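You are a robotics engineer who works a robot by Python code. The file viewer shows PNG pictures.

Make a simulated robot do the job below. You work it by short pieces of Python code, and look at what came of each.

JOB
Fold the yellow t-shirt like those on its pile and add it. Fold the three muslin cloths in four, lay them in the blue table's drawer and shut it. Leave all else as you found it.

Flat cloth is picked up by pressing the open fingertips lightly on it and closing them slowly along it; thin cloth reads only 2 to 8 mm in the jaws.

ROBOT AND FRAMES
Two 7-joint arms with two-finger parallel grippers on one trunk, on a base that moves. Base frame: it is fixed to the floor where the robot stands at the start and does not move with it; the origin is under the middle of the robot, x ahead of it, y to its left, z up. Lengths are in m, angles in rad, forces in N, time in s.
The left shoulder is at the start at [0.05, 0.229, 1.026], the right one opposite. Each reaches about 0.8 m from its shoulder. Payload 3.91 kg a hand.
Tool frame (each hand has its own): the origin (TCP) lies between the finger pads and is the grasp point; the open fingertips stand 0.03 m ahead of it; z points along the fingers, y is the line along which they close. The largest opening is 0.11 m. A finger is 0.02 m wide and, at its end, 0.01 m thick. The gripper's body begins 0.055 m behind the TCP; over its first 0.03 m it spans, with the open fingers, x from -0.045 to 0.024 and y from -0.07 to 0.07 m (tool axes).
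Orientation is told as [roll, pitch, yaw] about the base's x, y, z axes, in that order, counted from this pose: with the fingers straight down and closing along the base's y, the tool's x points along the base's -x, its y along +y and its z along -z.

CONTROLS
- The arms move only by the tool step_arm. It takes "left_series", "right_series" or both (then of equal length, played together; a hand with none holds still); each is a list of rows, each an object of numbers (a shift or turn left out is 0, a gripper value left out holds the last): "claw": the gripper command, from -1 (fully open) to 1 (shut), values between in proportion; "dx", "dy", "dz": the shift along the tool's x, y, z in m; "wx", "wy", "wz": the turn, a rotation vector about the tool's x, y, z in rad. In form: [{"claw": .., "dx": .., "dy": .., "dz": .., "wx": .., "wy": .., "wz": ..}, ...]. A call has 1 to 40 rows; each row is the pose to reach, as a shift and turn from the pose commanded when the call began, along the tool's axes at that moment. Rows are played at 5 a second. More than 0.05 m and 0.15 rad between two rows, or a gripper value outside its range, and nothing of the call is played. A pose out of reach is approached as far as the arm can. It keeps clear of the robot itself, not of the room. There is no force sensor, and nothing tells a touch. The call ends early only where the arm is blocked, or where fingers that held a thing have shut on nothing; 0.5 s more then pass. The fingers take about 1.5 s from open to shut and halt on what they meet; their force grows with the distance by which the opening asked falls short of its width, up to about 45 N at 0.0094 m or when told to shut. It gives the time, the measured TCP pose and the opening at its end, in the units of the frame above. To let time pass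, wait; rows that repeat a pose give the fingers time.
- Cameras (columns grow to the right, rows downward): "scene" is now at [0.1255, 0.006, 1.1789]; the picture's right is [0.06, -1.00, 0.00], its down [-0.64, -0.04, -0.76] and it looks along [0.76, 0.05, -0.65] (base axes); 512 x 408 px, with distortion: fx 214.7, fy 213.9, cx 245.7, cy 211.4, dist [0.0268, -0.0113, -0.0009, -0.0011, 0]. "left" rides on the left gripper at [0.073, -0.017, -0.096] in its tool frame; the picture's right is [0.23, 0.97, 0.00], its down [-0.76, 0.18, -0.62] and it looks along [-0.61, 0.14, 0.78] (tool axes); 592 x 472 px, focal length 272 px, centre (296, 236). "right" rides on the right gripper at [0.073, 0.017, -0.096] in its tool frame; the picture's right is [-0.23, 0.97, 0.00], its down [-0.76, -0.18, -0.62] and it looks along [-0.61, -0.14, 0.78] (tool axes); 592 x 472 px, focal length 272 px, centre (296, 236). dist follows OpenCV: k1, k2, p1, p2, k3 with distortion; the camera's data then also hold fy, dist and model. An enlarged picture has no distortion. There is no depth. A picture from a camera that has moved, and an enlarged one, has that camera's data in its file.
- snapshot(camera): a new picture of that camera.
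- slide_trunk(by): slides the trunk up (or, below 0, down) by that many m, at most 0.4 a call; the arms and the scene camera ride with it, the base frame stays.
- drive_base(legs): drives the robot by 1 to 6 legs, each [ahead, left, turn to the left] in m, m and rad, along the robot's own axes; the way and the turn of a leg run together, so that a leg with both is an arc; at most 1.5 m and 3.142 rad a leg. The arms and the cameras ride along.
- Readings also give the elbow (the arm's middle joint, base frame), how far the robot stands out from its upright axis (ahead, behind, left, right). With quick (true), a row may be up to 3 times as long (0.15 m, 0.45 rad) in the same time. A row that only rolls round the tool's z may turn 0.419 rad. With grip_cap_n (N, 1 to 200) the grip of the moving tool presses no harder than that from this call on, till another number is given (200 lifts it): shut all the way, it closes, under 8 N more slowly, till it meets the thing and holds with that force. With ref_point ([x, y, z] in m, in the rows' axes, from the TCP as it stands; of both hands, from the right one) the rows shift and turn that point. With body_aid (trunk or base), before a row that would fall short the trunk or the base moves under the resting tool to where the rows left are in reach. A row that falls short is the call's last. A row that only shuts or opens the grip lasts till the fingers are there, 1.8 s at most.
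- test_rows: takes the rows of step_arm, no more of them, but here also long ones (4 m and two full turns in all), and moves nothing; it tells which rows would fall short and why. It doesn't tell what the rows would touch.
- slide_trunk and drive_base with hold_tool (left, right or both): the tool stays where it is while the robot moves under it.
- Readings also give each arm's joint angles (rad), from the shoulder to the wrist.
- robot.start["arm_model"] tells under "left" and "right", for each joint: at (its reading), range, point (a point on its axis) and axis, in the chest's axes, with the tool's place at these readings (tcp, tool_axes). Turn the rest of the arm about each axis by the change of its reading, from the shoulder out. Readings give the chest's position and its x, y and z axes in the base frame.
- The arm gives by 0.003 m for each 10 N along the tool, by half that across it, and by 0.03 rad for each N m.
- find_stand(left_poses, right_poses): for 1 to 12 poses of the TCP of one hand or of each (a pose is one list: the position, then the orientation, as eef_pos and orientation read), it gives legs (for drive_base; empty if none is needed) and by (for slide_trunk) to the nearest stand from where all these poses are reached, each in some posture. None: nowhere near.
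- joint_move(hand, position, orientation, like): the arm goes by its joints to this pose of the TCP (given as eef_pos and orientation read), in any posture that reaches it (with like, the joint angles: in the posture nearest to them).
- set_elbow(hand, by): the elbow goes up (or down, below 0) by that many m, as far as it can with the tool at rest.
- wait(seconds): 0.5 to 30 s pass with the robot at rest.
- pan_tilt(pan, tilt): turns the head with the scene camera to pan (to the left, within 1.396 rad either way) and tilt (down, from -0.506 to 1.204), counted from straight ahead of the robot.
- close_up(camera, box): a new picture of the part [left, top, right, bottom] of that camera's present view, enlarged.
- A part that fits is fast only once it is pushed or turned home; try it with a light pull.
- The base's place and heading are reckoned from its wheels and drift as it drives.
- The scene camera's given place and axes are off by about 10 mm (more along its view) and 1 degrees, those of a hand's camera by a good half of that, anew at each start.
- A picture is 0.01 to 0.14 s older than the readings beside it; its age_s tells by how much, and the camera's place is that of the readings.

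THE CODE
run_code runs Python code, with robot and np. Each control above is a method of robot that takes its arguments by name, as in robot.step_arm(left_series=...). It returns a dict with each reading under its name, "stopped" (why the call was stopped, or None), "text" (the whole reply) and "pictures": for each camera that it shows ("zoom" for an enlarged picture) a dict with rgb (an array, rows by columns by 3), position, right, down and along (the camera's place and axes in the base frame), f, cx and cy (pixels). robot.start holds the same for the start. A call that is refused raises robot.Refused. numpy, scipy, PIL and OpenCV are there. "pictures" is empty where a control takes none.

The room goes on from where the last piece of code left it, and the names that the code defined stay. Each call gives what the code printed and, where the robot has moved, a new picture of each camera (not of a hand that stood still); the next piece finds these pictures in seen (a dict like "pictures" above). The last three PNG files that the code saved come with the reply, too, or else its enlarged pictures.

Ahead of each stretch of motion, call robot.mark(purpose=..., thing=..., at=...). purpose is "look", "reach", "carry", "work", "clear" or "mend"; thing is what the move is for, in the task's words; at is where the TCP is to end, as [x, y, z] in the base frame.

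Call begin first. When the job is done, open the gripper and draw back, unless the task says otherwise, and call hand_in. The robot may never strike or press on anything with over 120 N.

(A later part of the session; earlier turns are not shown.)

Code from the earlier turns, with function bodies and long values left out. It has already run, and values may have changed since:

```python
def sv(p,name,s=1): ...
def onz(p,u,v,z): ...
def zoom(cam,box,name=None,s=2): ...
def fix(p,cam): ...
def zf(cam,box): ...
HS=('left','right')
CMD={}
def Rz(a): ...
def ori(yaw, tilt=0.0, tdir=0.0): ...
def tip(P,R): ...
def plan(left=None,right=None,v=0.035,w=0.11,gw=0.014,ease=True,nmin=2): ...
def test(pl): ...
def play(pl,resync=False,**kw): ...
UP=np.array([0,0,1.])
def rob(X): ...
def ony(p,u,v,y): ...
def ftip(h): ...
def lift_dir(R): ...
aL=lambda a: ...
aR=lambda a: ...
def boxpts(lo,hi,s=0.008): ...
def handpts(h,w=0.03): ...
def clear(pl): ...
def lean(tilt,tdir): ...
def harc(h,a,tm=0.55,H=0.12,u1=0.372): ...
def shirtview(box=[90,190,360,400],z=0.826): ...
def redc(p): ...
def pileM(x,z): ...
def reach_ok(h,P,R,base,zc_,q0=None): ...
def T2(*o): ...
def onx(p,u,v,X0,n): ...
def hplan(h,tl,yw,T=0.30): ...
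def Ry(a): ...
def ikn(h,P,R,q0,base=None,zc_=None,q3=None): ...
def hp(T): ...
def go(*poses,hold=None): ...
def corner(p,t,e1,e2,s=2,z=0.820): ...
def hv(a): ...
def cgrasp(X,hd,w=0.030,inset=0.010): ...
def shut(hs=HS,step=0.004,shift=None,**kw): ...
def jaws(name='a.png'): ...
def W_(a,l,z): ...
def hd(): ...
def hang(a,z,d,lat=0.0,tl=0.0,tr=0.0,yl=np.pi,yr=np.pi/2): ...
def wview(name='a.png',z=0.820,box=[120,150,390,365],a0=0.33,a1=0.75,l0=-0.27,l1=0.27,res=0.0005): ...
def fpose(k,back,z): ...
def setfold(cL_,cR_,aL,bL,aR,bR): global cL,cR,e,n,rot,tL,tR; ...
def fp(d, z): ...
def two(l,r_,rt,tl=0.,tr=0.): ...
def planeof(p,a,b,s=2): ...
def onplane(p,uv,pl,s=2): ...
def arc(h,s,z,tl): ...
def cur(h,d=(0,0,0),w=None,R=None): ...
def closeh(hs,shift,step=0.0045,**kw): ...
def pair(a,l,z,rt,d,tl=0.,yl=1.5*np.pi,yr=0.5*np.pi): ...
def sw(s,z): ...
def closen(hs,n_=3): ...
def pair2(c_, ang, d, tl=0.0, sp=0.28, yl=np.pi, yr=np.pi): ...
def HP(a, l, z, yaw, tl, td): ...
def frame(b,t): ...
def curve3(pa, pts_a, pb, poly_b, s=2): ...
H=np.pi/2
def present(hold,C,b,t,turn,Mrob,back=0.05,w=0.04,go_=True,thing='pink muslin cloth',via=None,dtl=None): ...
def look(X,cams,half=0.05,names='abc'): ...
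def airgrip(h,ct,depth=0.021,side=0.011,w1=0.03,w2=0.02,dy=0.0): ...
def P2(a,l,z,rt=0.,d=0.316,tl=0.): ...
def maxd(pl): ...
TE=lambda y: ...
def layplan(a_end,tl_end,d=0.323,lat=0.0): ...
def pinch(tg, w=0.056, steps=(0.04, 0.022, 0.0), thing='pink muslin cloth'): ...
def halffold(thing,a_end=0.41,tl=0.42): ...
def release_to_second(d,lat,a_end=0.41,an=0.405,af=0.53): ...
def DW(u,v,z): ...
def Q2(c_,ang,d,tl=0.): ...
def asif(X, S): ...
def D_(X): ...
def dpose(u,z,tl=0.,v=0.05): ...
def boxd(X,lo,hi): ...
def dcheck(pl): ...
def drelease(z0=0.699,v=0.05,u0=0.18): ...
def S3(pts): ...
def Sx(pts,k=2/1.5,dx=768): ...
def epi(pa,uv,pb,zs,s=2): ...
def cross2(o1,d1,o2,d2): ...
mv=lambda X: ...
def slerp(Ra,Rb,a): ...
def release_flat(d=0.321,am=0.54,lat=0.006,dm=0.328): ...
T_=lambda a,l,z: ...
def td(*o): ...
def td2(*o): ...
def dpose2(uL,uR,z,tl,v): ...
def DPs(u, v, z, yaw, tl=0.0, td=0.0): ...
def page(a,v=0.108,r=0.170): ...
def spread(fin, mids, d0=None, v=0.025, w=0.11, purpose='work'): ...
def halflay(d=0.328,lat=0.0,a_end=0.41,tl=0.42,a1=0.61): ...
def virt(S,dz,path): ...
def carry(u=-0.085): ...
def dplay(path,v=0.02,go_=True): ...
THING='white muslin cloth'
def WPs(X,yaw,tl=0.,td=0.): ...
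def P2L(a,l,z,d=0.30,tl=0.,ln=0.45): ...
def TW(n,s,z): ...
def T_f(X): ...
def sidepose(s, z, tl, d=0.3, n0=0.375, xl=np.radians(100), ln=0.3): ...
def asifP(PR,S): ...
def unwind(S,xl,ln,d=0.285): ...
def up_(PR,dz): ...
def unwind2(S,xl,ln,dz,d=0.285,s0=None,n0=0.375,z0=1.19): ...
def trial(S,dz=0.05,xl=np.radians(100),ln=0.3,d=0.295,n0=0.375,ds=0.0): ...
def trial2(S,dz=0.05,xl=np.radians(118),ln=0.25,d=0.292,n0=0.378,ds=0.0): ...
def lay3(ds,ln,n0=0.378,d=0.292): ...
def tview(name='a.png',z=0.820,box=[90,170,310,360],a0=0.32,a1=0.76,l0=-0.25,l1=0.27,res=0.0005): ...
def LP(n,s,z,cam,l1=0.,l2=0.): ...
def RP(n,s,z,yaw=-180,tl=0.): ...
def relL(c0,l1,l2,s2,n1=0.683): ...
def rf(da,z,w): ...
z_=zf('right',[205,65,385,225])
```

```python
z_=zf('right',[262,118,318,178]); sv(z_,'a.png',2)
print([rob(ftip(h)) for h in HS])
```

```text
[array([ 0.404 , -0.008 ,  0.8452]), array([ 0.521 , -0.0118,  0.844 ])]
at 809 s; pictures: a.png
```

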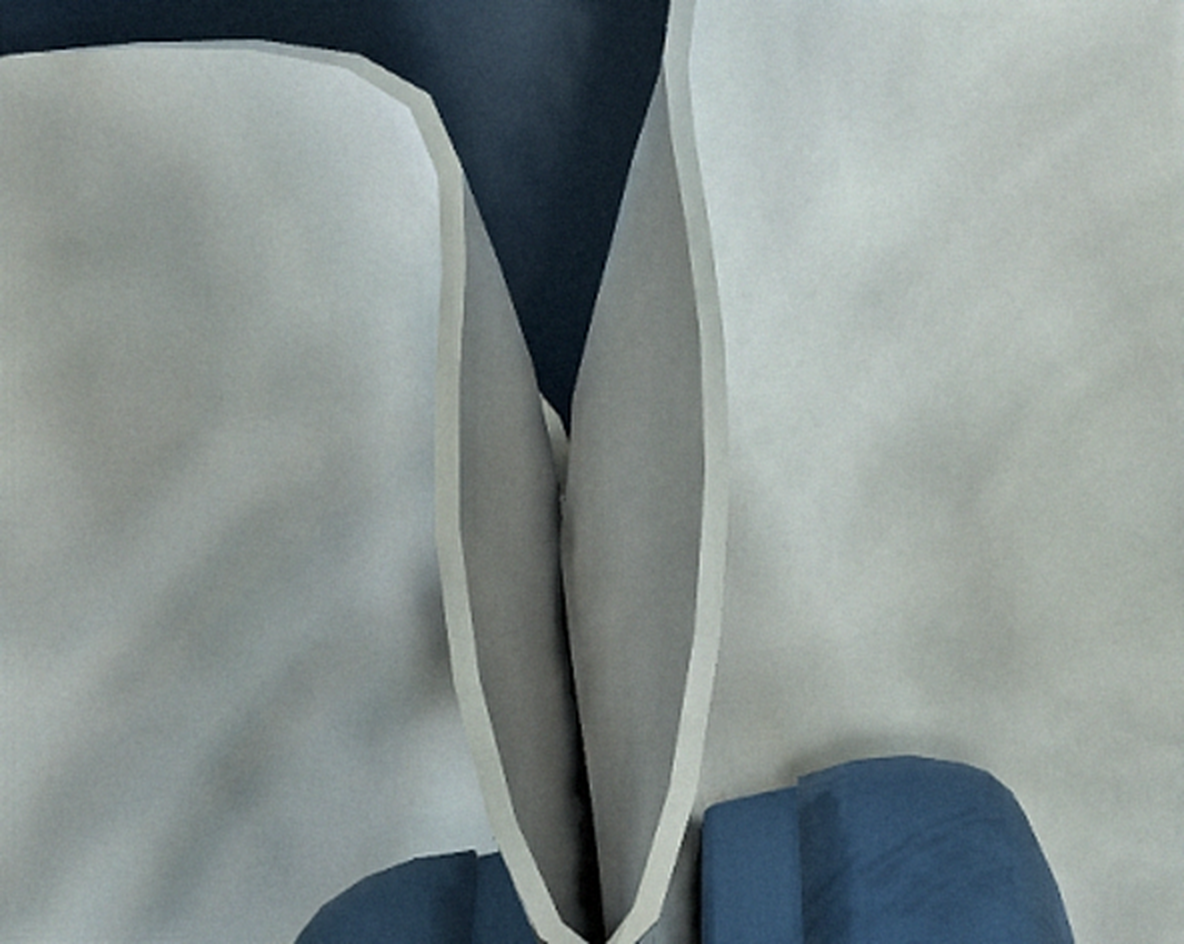

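```python
gl,gr=ftip('left'),ftip('right'); m=(gl+gr)/2; a0=np.arctan2(*(gr-gl)[[1,0]]); D2=float(np.linalg.norm((gl-gr)[:2]))+0.003
w1=Q2([m[0],m[1],0.88],a0,D2-0.001); w2=Q2([m[0],m[1],0.925],a0,D2)
pl=plan(left=[(*w1[0],0.0),(*w2[0],0.0)],right=[(*w1[1],0.0),(*w2[1],0.0)],v=0.02); r=test(pl); c_=clear(pl); print(D2)
if 'every row' in r['text']:
    robot.mark(purpose='work',thing=THING,at=list(w2[1][0])); play(pl)
    z_=zf('right',[165,25,425,235]); sv(z_,'a.png',2); zoom('scene',[170,205,335,315],'b.png',2)
```

```text
6 rows: every row is in reach
hand-hand min 0.028 (end 0.030), lowest body z 0.935
0.12006504331429084
left pos [0.8247 0.7367 0.9554] err [0.0001 0.0008 0.0004] rot [ 0.0018 -0.0022  0.0056] w 0.0022 q [1.787, 0.192, -1.953, 1.717, -1.4, 1.211, -1.712] elb [0.79, 1.017, 1.248]
right pos [0.944  0.7245 0.9551] err [-0.0001  0.0002  0.0001] rot [-0.0021 -0.0008  0.002 ] w 0.0025 q [1.634, 0.148, -1.824, 1.213, -1.428, 1.367, 1.072] elb [0.7619, 0.4922, 1.2028]
t 811.0 chest [0.4208, 0.7713, 1.1893]
at 811 s; pictures: scene, right, left, a.png, b.png
```

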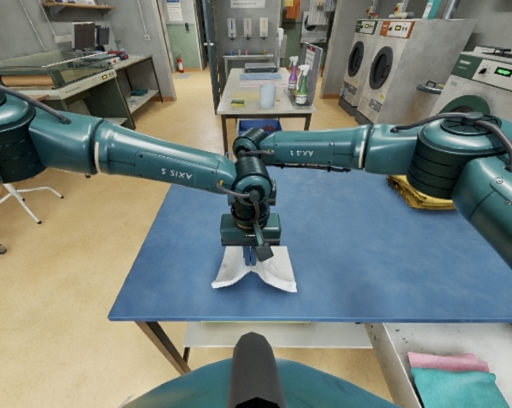

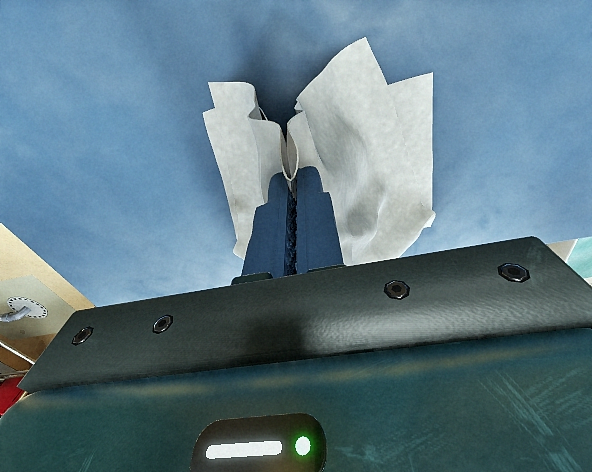

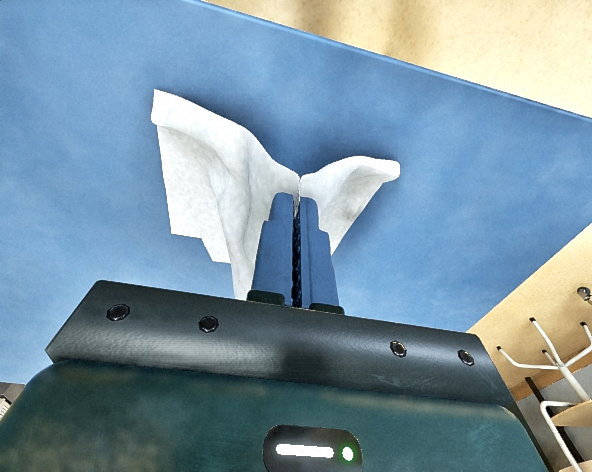

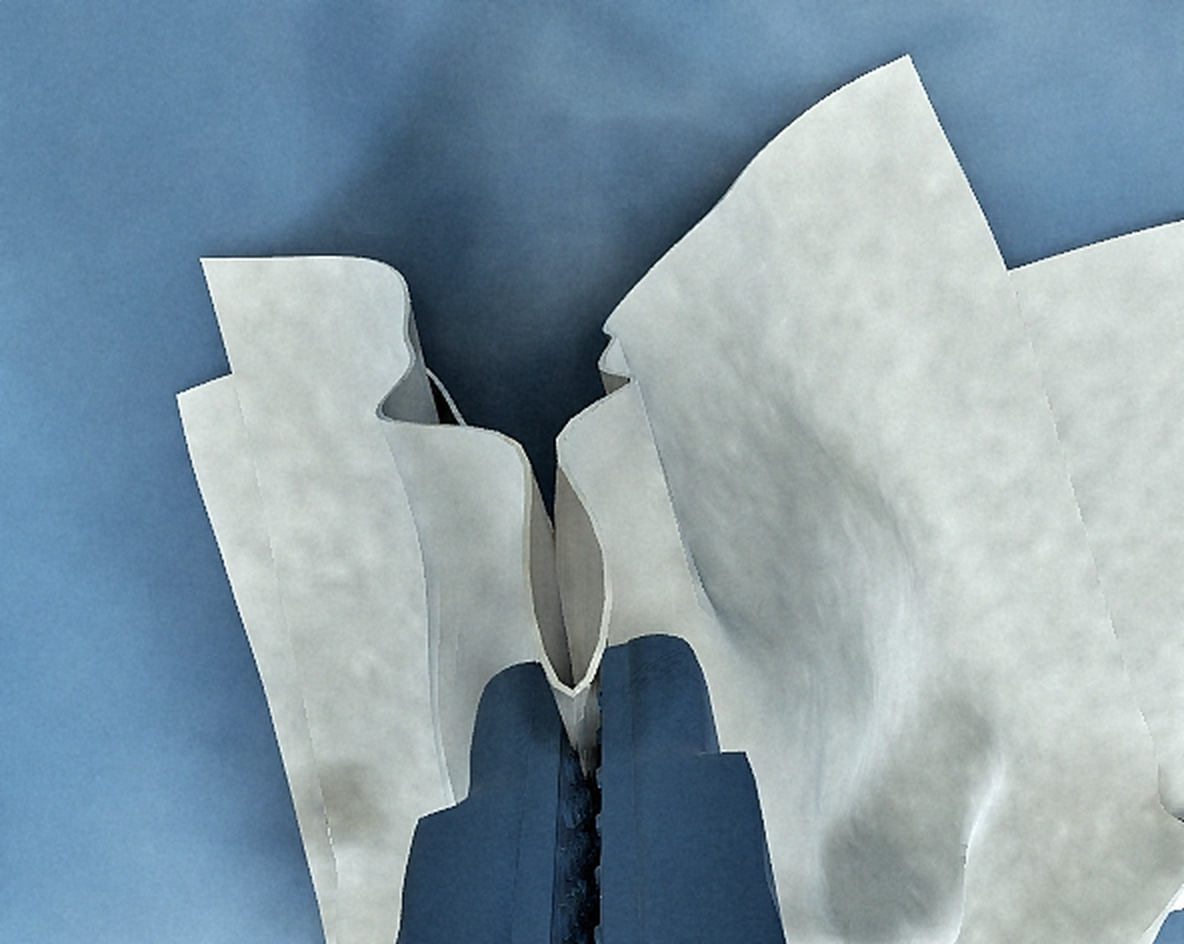

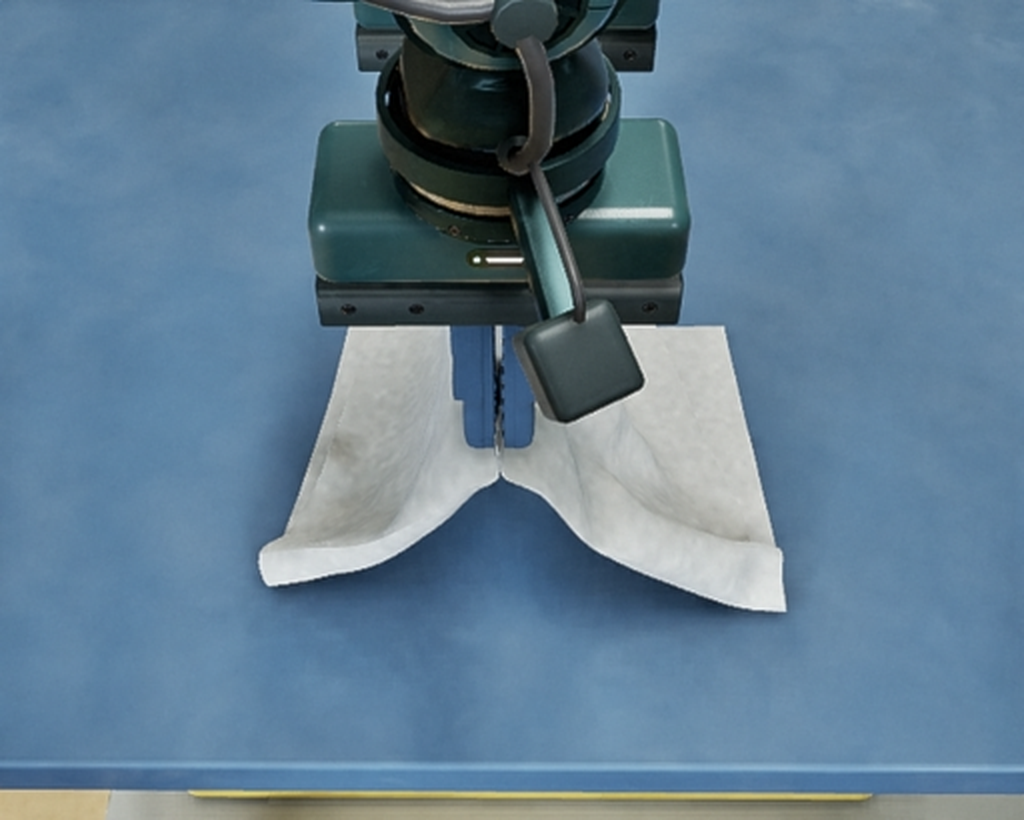

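```python
pr_=fix(robot.snapshot(camera='right')['pictures']['right'],'right'); pl_=fix(robot.snapshot(camera='left')['pictures']['left'],'left')
for n,(u,v) in dict(TL=(208,82),BL=(203,113),TR=(366,37.5),BR=(433,72.5)).items(): print(n,rob(onz(pr_,u,v,0.821)))
for n,(u,v) in dict(NR=(154,90),NL=(399,170),BR=(171,233)).items(): print(n,rob(onz(pl_,u,v,0.826)))
```

```text
TL [0.5718 0.0459 0.821 ]
BL [0.5529 0.0598 0.821 ]
TR [ 0.5677 -0.0719  0.821 ]
BR [ 0.5336 -0.1173  0.821 ]
NR [ 0.3824 -0.1201  0.826 ]
NL [0.4044 0.0906 0.826 ]
BR [ 0.5237 -0.1181  0.826 ]
at 811 s; pictures: none, as the robot has not moved
```

```python
rm=rob(m); 
def q2(z,da=0.): return Q2([m[0],m[1],z],a0,D2+da)
Lw=[(*q2(0.885)[0],0.0),(*q2(0.848)[0],0.0),(*q2(0.846,0.004)[0],0.02),(*q2(0.895,0.02)[0],0.026),(*HP(0.392,0.085,0.905,H*0.33,0,0),0.032),(*HP(0.40,0.135,0.885,H,0,0),0.036)]
Rw=[(*q2(0.885)[1],0.0),(*q2(0.848)[1],0.0),(*q2(0.846,0.004)[1],0.02),(*q2(0.895,0.02)[1],0.026),(*HP(0.505,-0.11,0.905,-H*1.65,0,0),0.032),(*HP(0.395,-0.155,0.885,-H,0,0),0.036)]
pl=plan(left=Lw,right=Rw,v=0.024,w=0.13,gw=0.008); r=test(pl); c_=clear(pl)
if 'every row' in r['text'] and c_>0.02:
    robot.mark(purpose='mend',thing=THING,at=list(Rw[-1][0])); play(pl)
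    Z=wview(box=[160,205,345,325],a0=.33,a1=.63,l0=-0.22,l1=0.2,res=0.0004)
```

```text
22 rows: every row is in reach
hand-hand min 0.010 (end 0.086), lowest body z 0.931
at 811 s; pictures: scene
```

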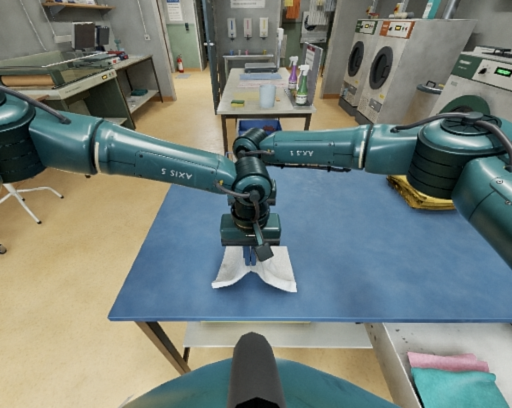

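```python
Lw=[(*q2(0.885)[0],0.0),(*q2(0.848)[0],0.0),(*q2(0.846,0.004)[0],0.02),(*q2(0.895,0.024)[0],0.026),(*HP(0.388,0.10,0.905,H*0.25,0,0),0.032),(*HP(0.40,0.14,0.885,H,0,0),0.036)]
Rw=[(*q2(0.885)[1],0.0),(*q2(0.848)[1],0.0),(*q2(0.846,0.004)[1],0.02),(*q2(0.895,0.024)[1],0.026),(*HP(0.515,-0.13,0.905,-H*1.75,0,0),0.032),(*HP(0.395,-0.16,0.885,-H,0,0),0.036)]
pl=plan(left=Lw,right=Rw,v=0.024,w=0.13,gw=0.008); r=test(pl); c_=clear(pl)
if 'every row' in r['text'] and c_>0.018:
    robot.mark(purpose='mend',thing=THING,at=list(Rw[-1][0])); play(pl)
    Z=wview(box=[160,205,345,325],a0=.33,a1=.63,l0=-0.22,l1=0.2,res=0.0004)
```

```text
24 rows: every row is in reach
hand-hand min 0.030 (end 0.096), lowest body z 0.931
left pos [0.8316 0.8837 0.9155] err [ 0.0001 -0.      0.0005] rot [ 0.0041  0.0017 -0.0008] w 0.034 q [1.824, 0.595, -2.159, 1.958, -1.532, 1.089, -0.276] elb [0.7569, 1.1379, 1.245]
right pos [0.8072 0.5849 0.9153] err [-0.0002  0.0002  0.0003] rot [ 0.0017 -0.0051 -0.0062] w 0.0362 q [1.641, 0.745, -1.937, 2.0, -1.662, 1.257, -0.309] elb [0.6818, 0.3271, 1.199]
t 816.8 chest [0.4208, 0.7713, 1.1891]
at 817 s; pictures: scene, right, left, b.png, a.png
```

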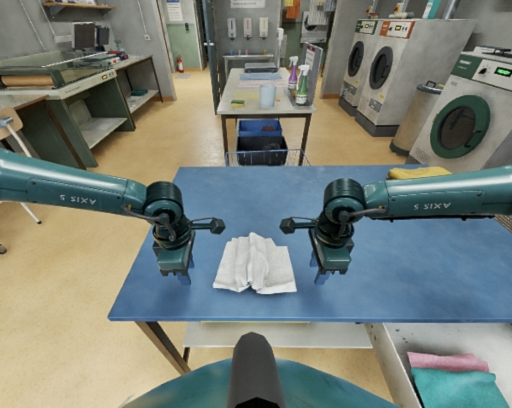

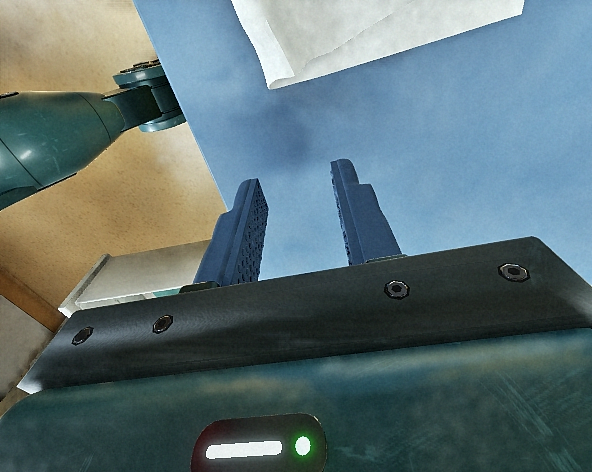

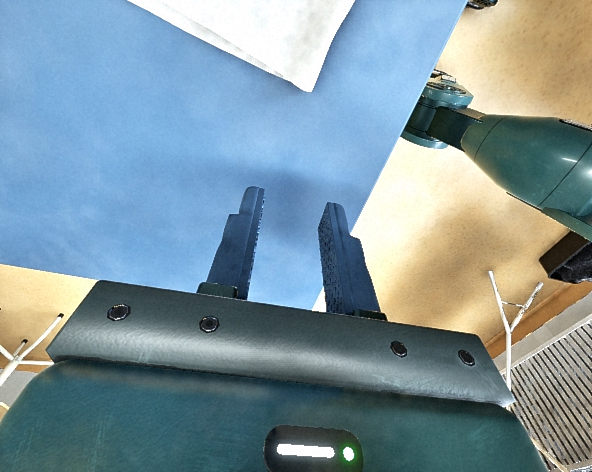

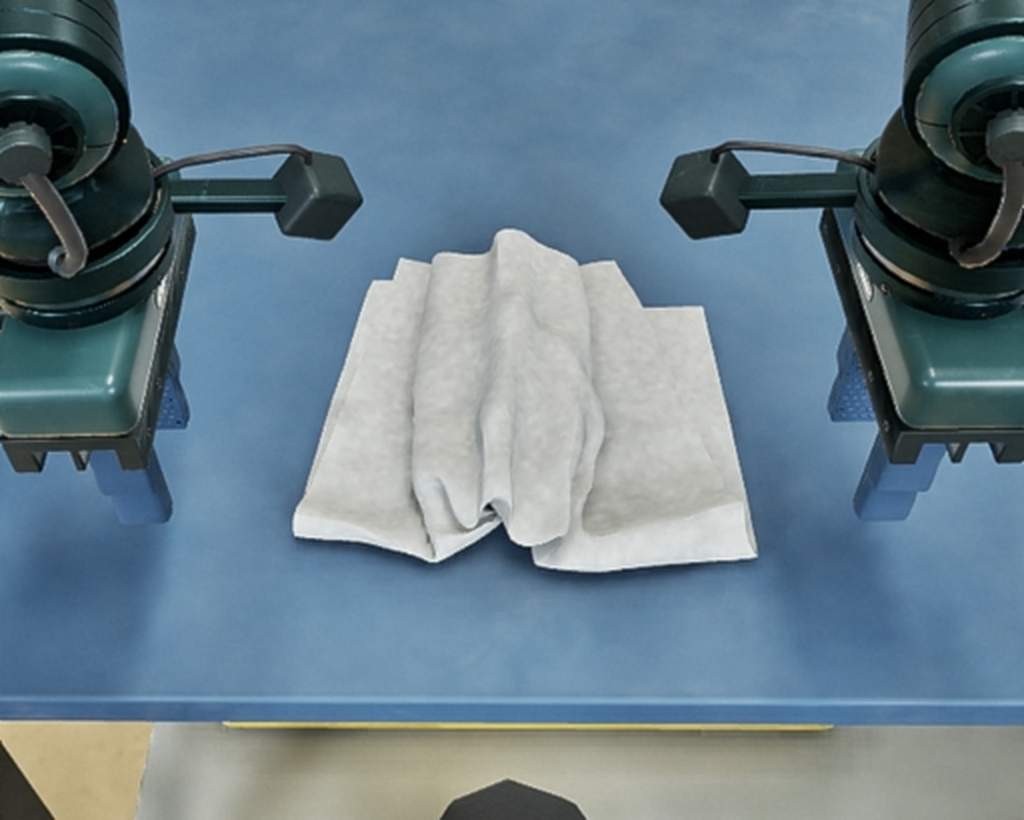

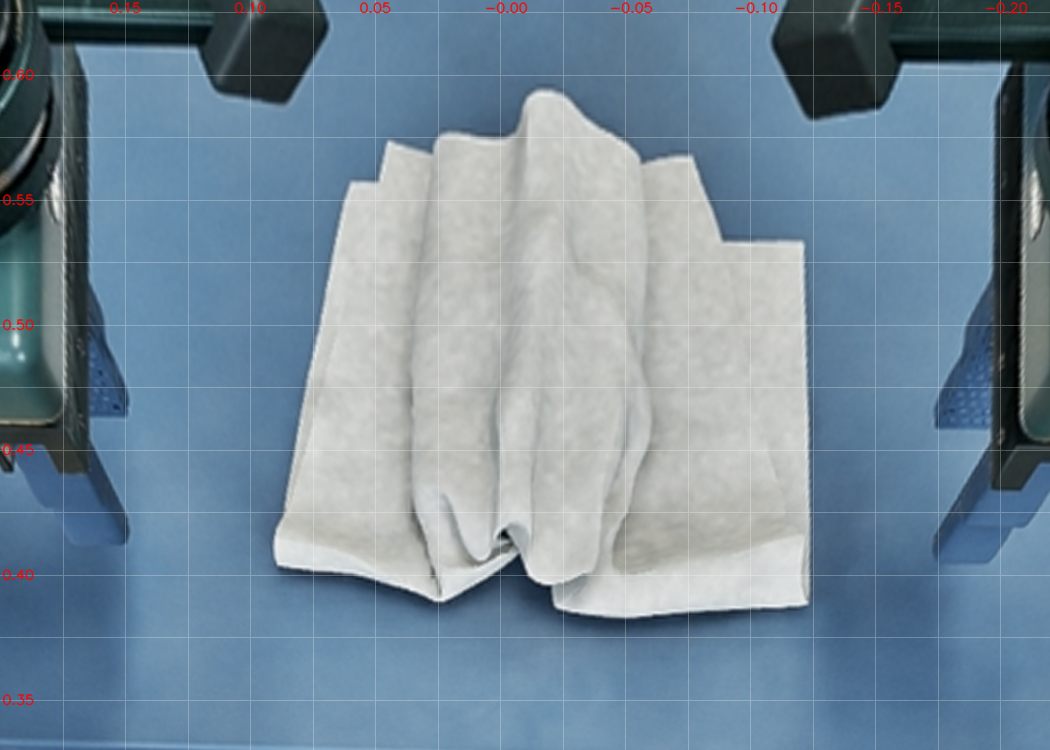

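```python
zl=zf('left',[250,25,350,105]); sv(zl,'a.png',2); zr=zf('right',[235,25,335,105]); sv(zr,'b.png',2)
zs=zf('scene',[200,262,310,305]); sv(zs,'c.png',2)
print(zl['position'],rob(zl['position']),rob(zr['position']))
```

```text
[0.8445 0.7989 1.0159] [0.4183 0.0562 1.0159] [ 0.4102 -0.0927  1.014 ]
at 817 s; pictures: a.png, b.png, c.png
```

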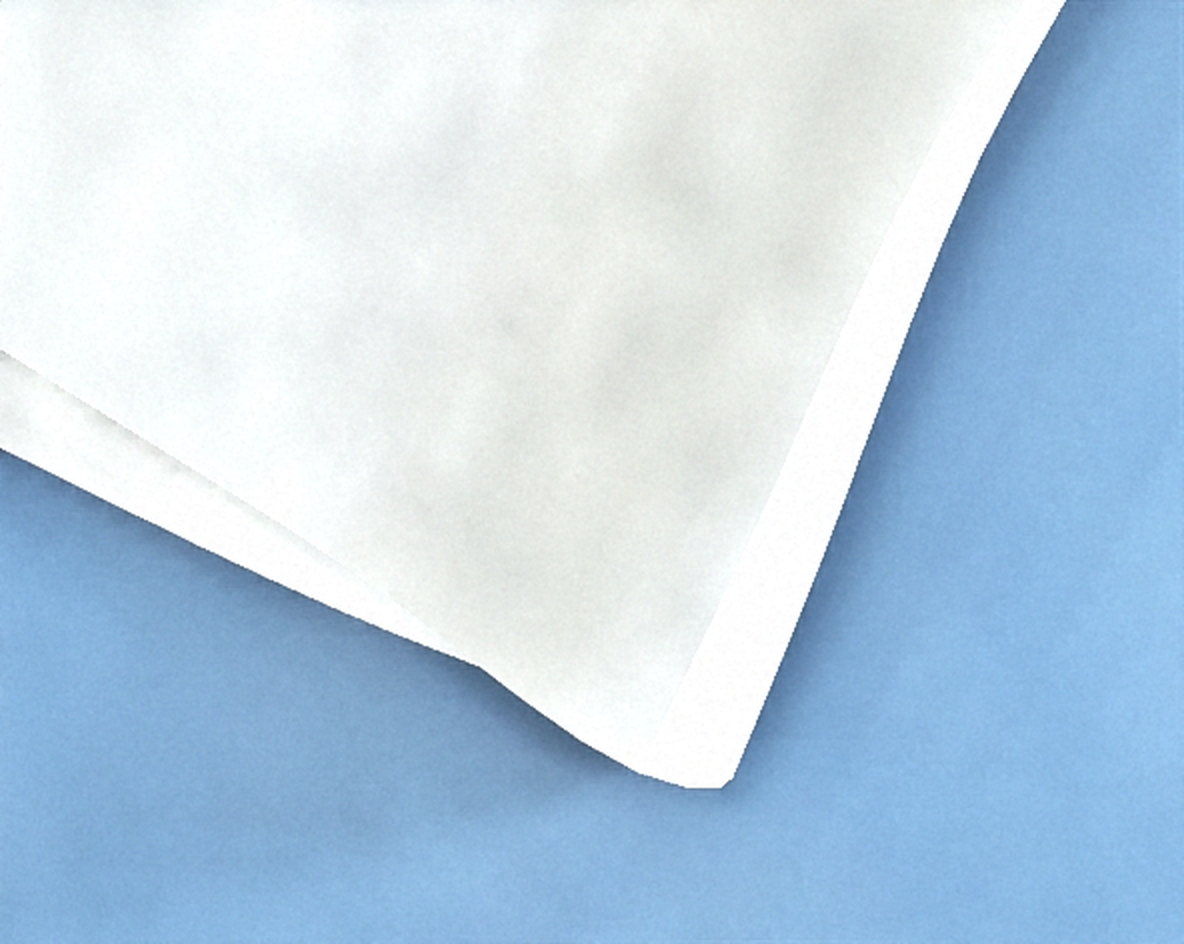

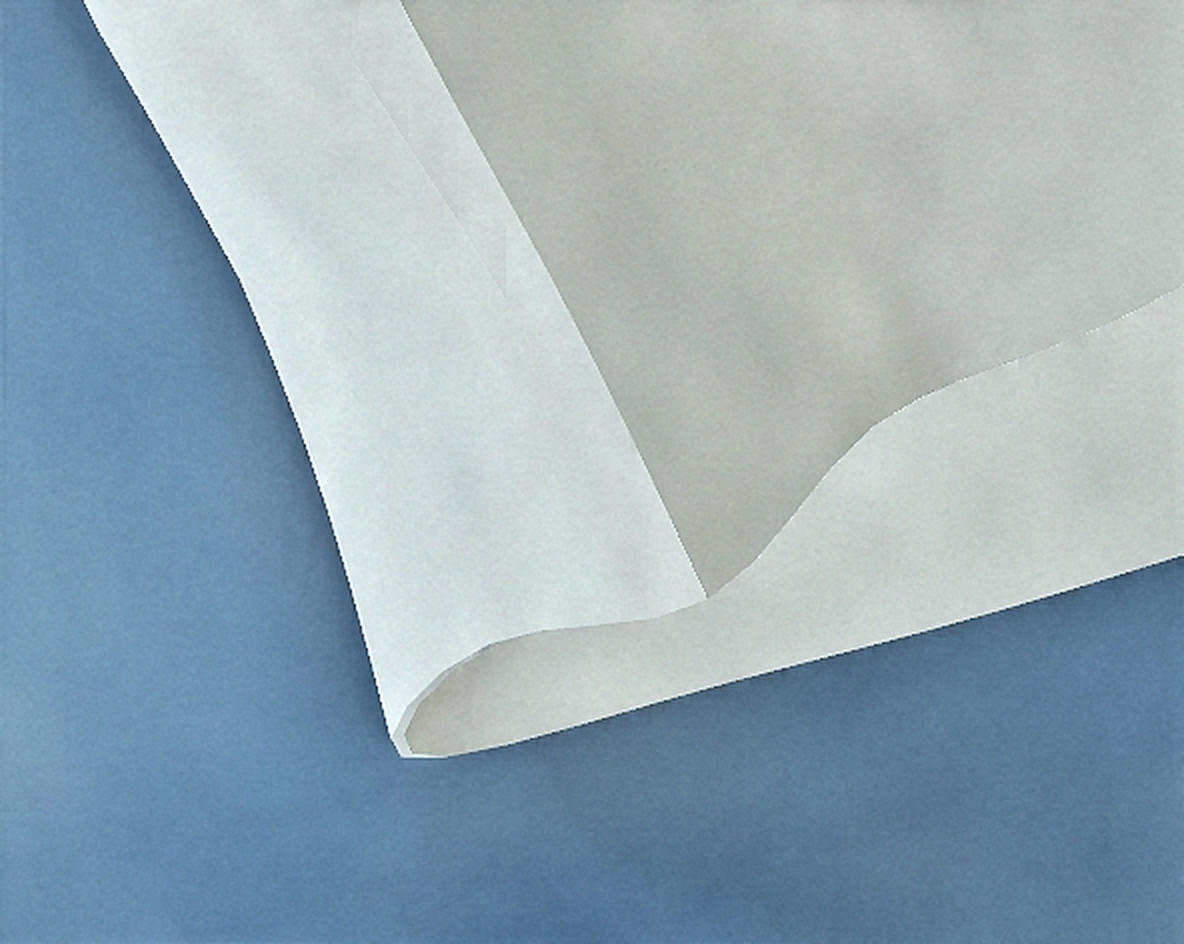

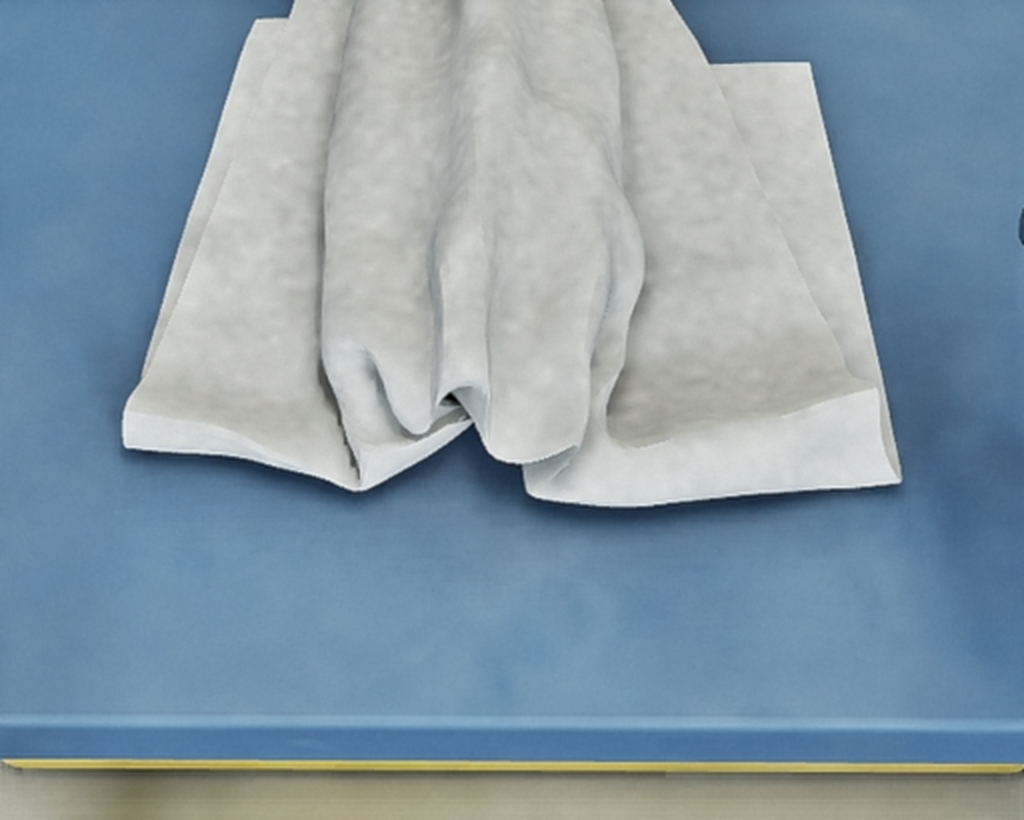

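```python
def TT(p,a,q,b):
    A=np.zeros((3,3)); B=np.zeros(3)
    for c,(u,v) in((p,a),(q,b)):
        X=onz(c,u/2,v/2,0.8); d=X-np.array(c['position']); d/=np.linalg.norm(d); M=np.eye(3)-np.outer(d,d); A+=M; B+=M@np.array(c['position'])
    return rob(np.linalg.solve(A,B))
print('R tip',TT(zs,(901,483),zr,(400,752)),'R crest',TT(zs,(878,388),zr,(708,598)))
print('L tip',TT(zs,(124,447),zl,(728,783)),'L crest',TT(zs,(127,403),zl,(660,778)))
print('R tip plane',rob(onz(zr,200,376,0.824)),'crest',rob(onz(zr,354,299,0.835)),'foot',rob(onz(zr,440,212,0.822)))
print('L tip plane',rob(onz(zl,364,391,0.826)),'crest',rob(onz(zl,330,389,0.835)),'foot',rob(onz(zl,240,333,0.822)))
```

```text
R tip [ 0.3857 -0.1212  0.8241] R crest [ 0.4038 -0.116   0.8416]
L tip [0.4004 0.089  0.8262] L crest [0.4051 0.087  0.8409]
R tip plane [ 0.3859 -0.1202  0.824 ] crest [ 0.4038 -0.1158  0.835 ] foot [ 0.4136 -0.1122  0.822 ]
L tip plane [0.4004 0.0903 0.826 ] crest [0.4047 0.0893 0.835 ] foot [0.4144 0.0887 0.822 ]
at 817 s; pictures: none, as the robot has not moved
```

```python
Ll=HP(0.404,0.080,0.8275,H,0.27,-H); Rl_=HP(0.399,-0.108,0.826,-H,0.27,H)
Lw=[(*HP(0.404,0.089,0.856,H,0.24,-H),0.036),(*Ll,0.036)]; Rw=[(*HP(0.399,-0.117,0.855,-H,0.24,H),0.036),(*Rl_,0.036)]
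pl=plan(left=Lw,right=Rw,v=0.016,w=0.08); r=test(pl); c_=clear(pl)
if 'every row' in r['text'] and c_>0.02:
    robot.mark(purpose='mend',thing=THING,at=list(Rl_[0])); play(pl)
    jaws(); zoom('scene',[190,255,320,315],'b.png',2)
```

```text
7 rows: every row is in reach
hand-hand min 0.053 (end 0.053), lowest body z 0.896
left pos [0.8324 0.8318 0.857 ] err [0.0002 0.0002 0.0006] rot [ 0.0032  0.0037 -0.0019] w 0.034 q [1.621, 0.572, -2.129, 1.859, -1.587, 0.796, -0.326] elb [0.7662, 1.132, 1.192]
right pos [0.8139 0.6291 0.8545] err [-0.0003  0.0008 -0.0004] rot [-0.0029  0.0021 -0.0017] w 0.0362 q [1.452, 0.726, -1.925, 1.897, -1.696, 0.944, -0.393] elb [0.684, 0.3321, 1.1531]
t 818.7 chest [0.4209, 0.7712, 1.1881]
at 819 s; pictures: scene, right, left, a.png, b.png
```

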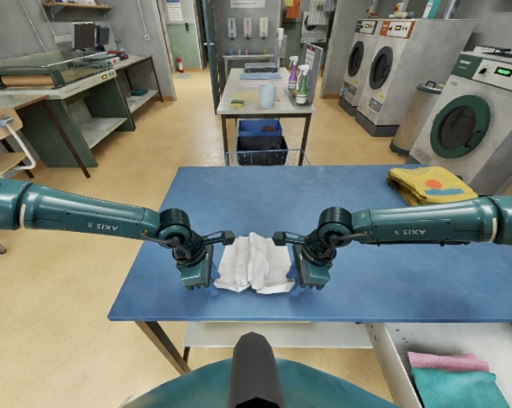

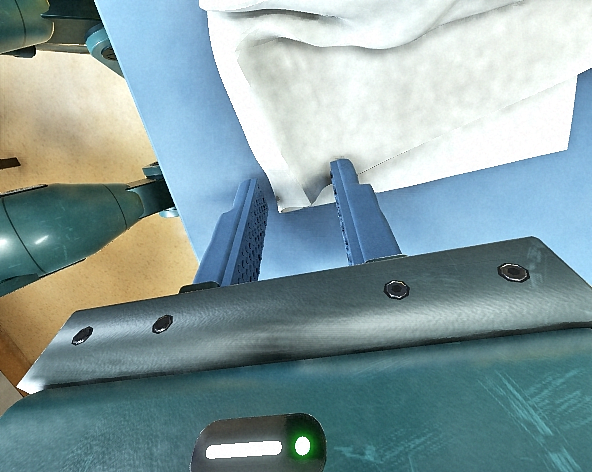

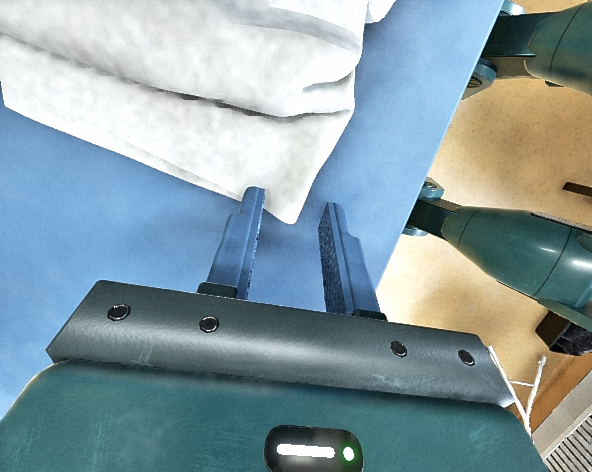

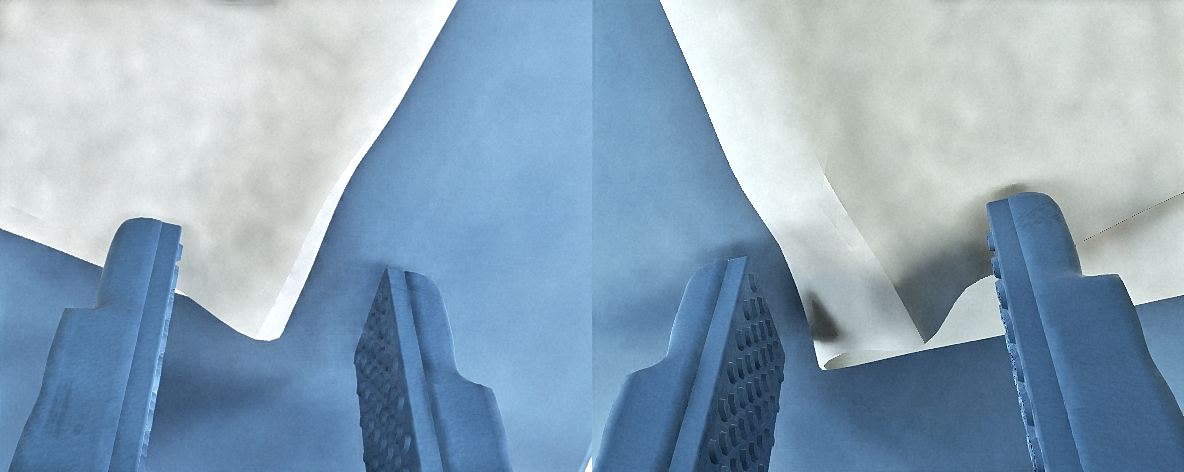

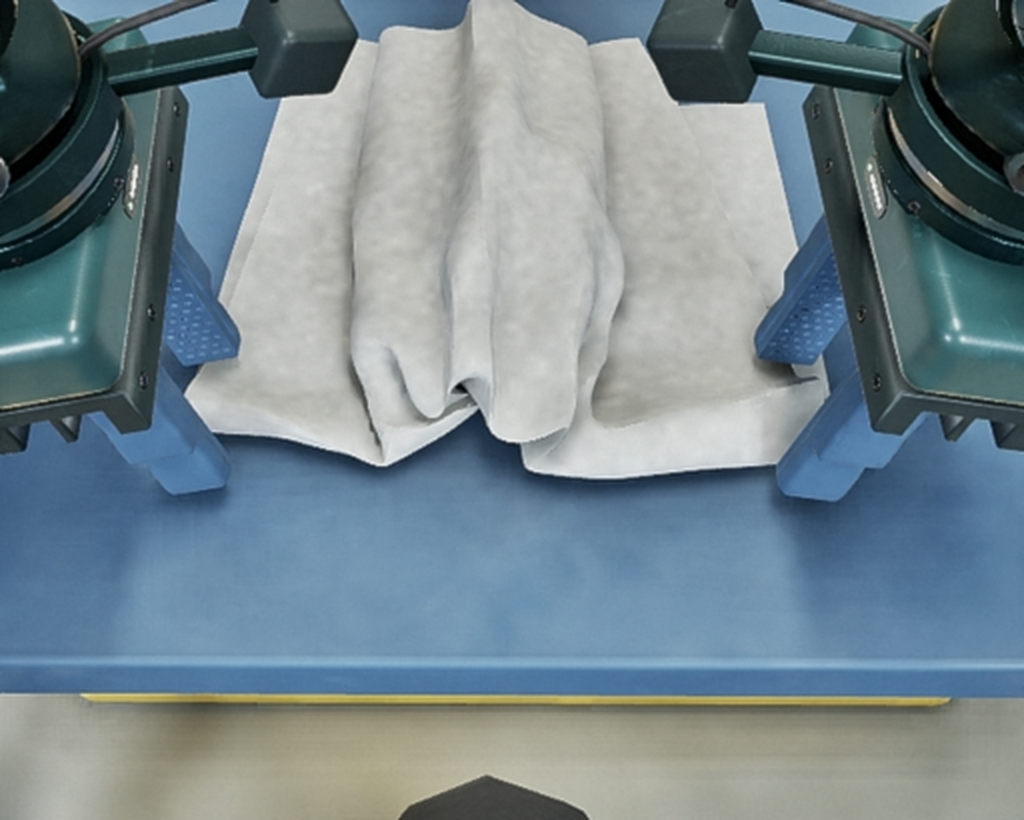

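```python
play({h:[(CMD[h][0],CMD[h][1],g) for g in (0.018,0.0)] for h in HS}); jaws(); zoom('scene',[190,255,320,315],'b.png',2)
```

```text
left pos [0.8323 0.8318 0.857 ] err [0.0001 0.0002 0.0006] rot [ 0.0032  0.0037 -0.0029] w 0.0018 q [1.623, 0.572, -2.129, 1.859, -1.587, 0.796, -0.326] elb [0.7658, 1.1321, 1.1909]
right pos [0.8138 0.6291 0.8546] err [-0.0004  0.0008 -0.0003] rot [-0.0029  0.0021 -0.0017] w 0.0022 q [1.452, 0.726, -1.925, 1.897, -1.696, 0.944, -0.393] elb [0.684, 0.3321, 1.1531]
t 828.9 chest [0.4209, 0.7712, 1.1881]
at 829 s; pictures: scene, right, left, a.png, b.png
```

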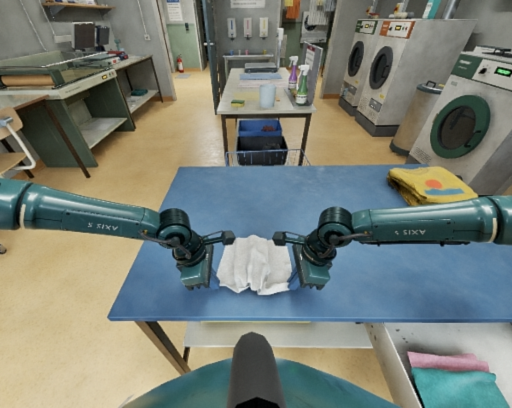

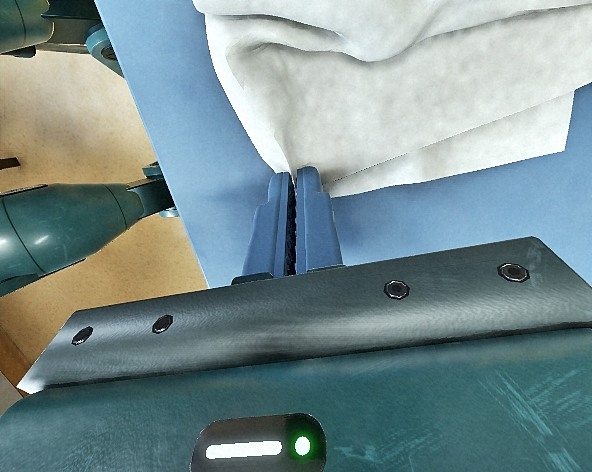

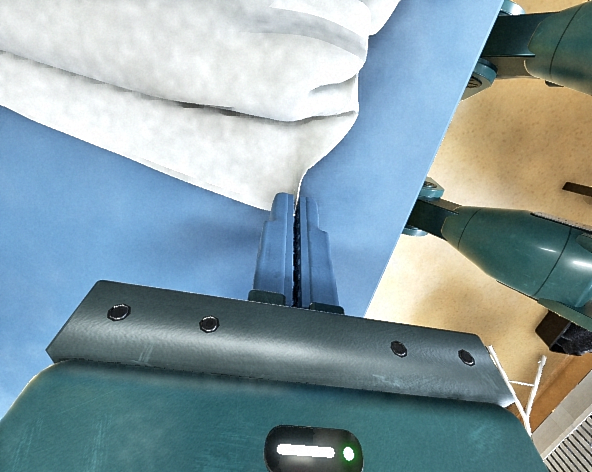

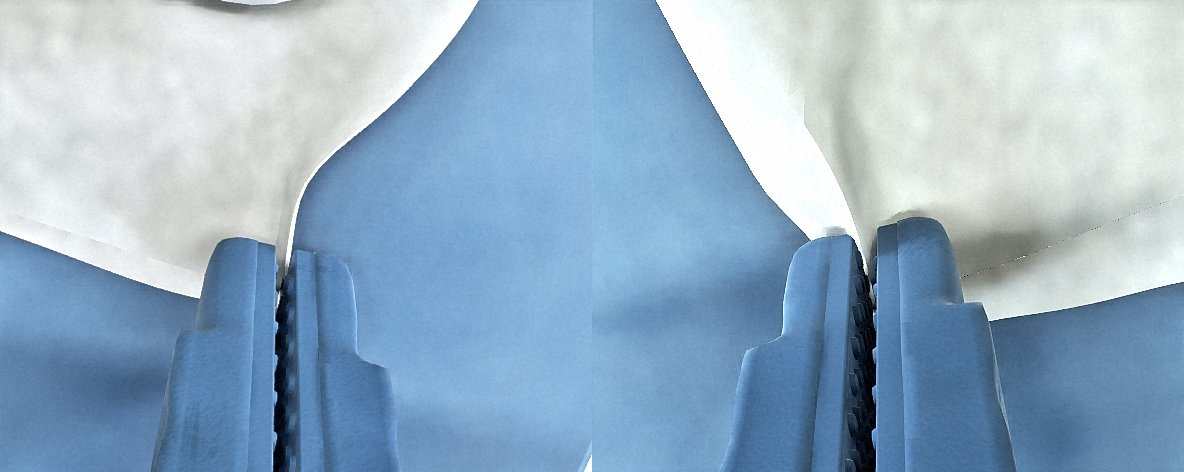

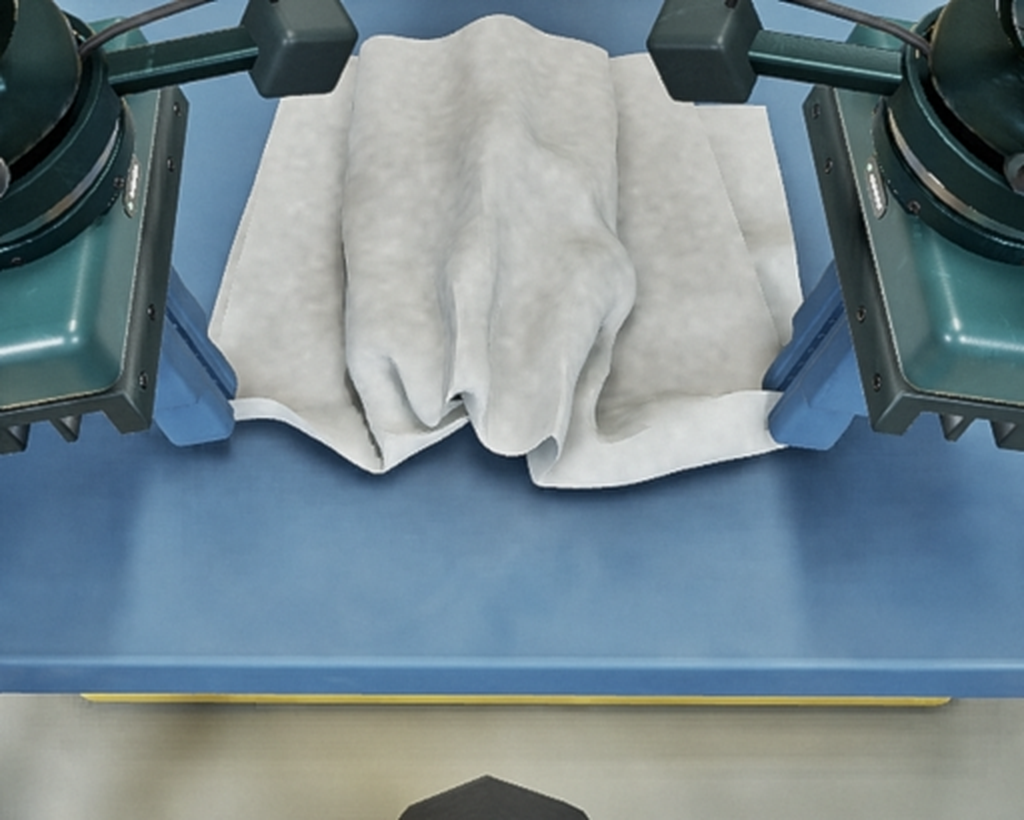

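```python
lat=-0.014
def PL(a,z,d,ln,tl=0.):
    Ra=lean(tl,hd())@ori(hd()+H,ln,hd()-H); Rb=lean(tl,hd())@ori(hd()-H,ln,hd()+H)
    return (tip(W_(a,lat+d/2,z),Ra),Ra),(tip(W_(a,lat-d/2,z),Rb),Rb)
wp=[PL(0.41,0.86,0.235,0.18),PL(0.455,0.925,0.30,0.06),PL(0.53,0.99,0.322,0.0),PL(0.59,1.02,0.326,0.0,0.05)]
pl=plan(left=[(*w[0],0.0) for w in wp],right=[(*w[1],0.0) for w in wp],v=0.024); r=test(pl); c_=clear(pl)
if 'every row' in r['text'] and c_>0.02:
    robot.mark(purpose='mend',thing=THING,at=list(wp[-1][1][0])); play(pl)
    zs=zf('scene',[160,150,345,290]); sv(zs,'a.png',2)
```

```text
14 rows: every row is in reach
hand-hand min 0.058 (end 0.122), lowest body z 0.904
left pos [1.0201 0.8804 1.05  ] err [-0.0001 -0.0003  0.    ] rot [-0.0021 -0.0009 -0.0018] w 0.0018 q [1.869, 0.361, -1.965, 1.112, -1.222, 1.408, -0.895] elb [0.7771, 1.0691, 1.269]
right pos [0.9996 0.5559 1.0501] err [0.0002 0.0006 0.0001] rot [-0.0001 -0.001   0.0028] w 0.0022 q [1.772, 0.445, -1.772, 1.127, -1.389, 1.508, -0.915] elb [0.7299, 0.4052, 1.2431]
t 832.2 chest [0.4209, 0.771, 1.1886]
at 832 s; pictures: scene, right, left, a.png
```

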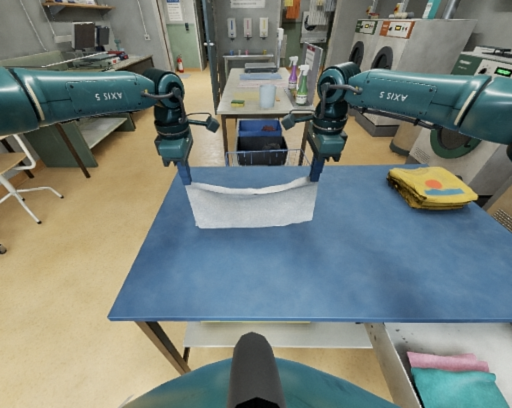

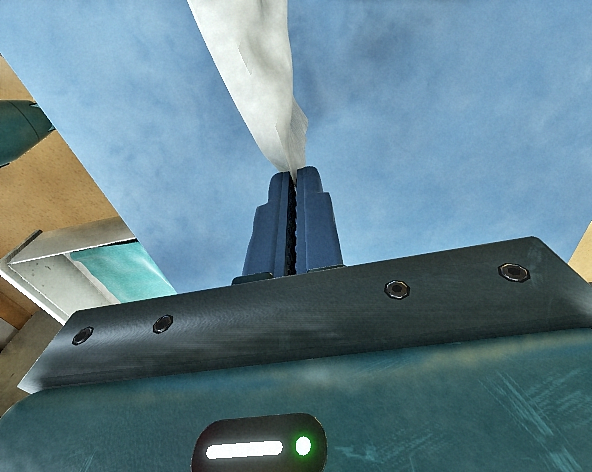

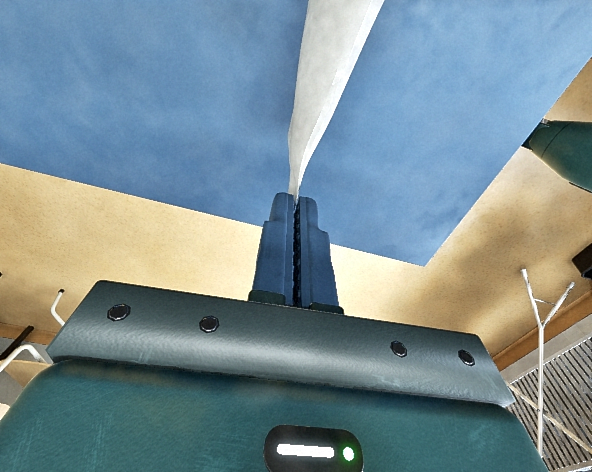

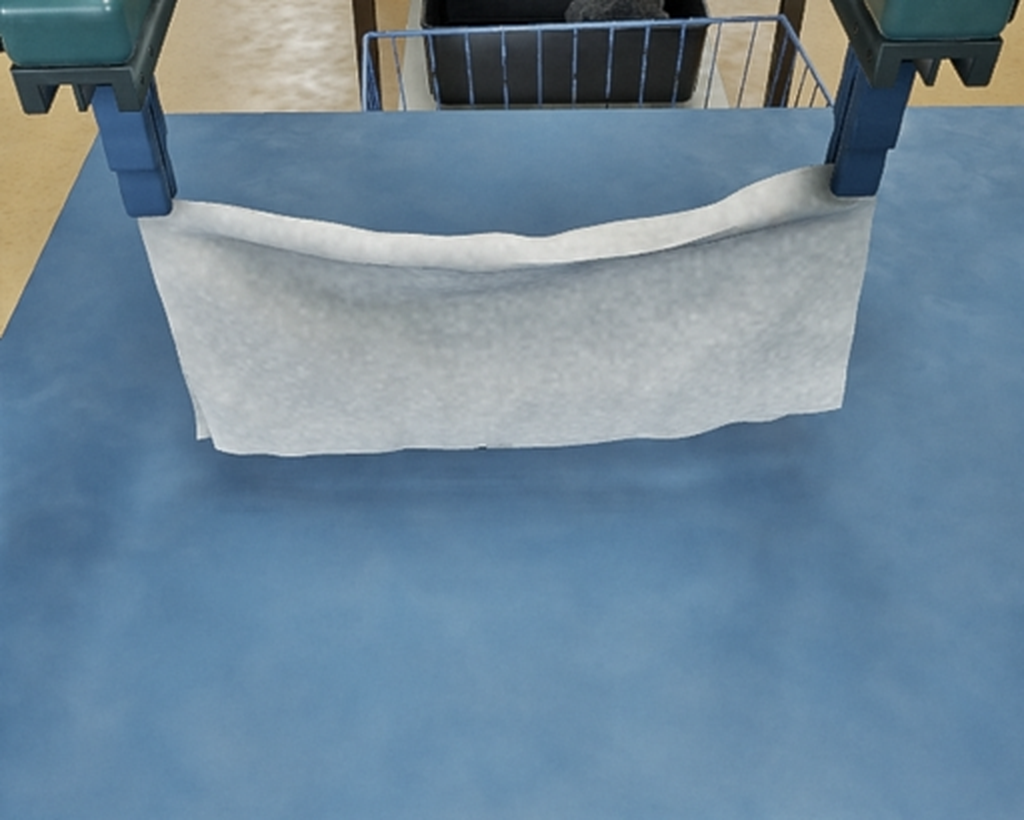

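```python
zoom('scene',[185,205,235,240],'a.png',2); zoom('scene',[272,200,322,235],'b.png',2); zoom('right',[230,60,370,200],'c.png',2)
```

```text
at 834 s; pictures: a.png, b.png, c.png
```

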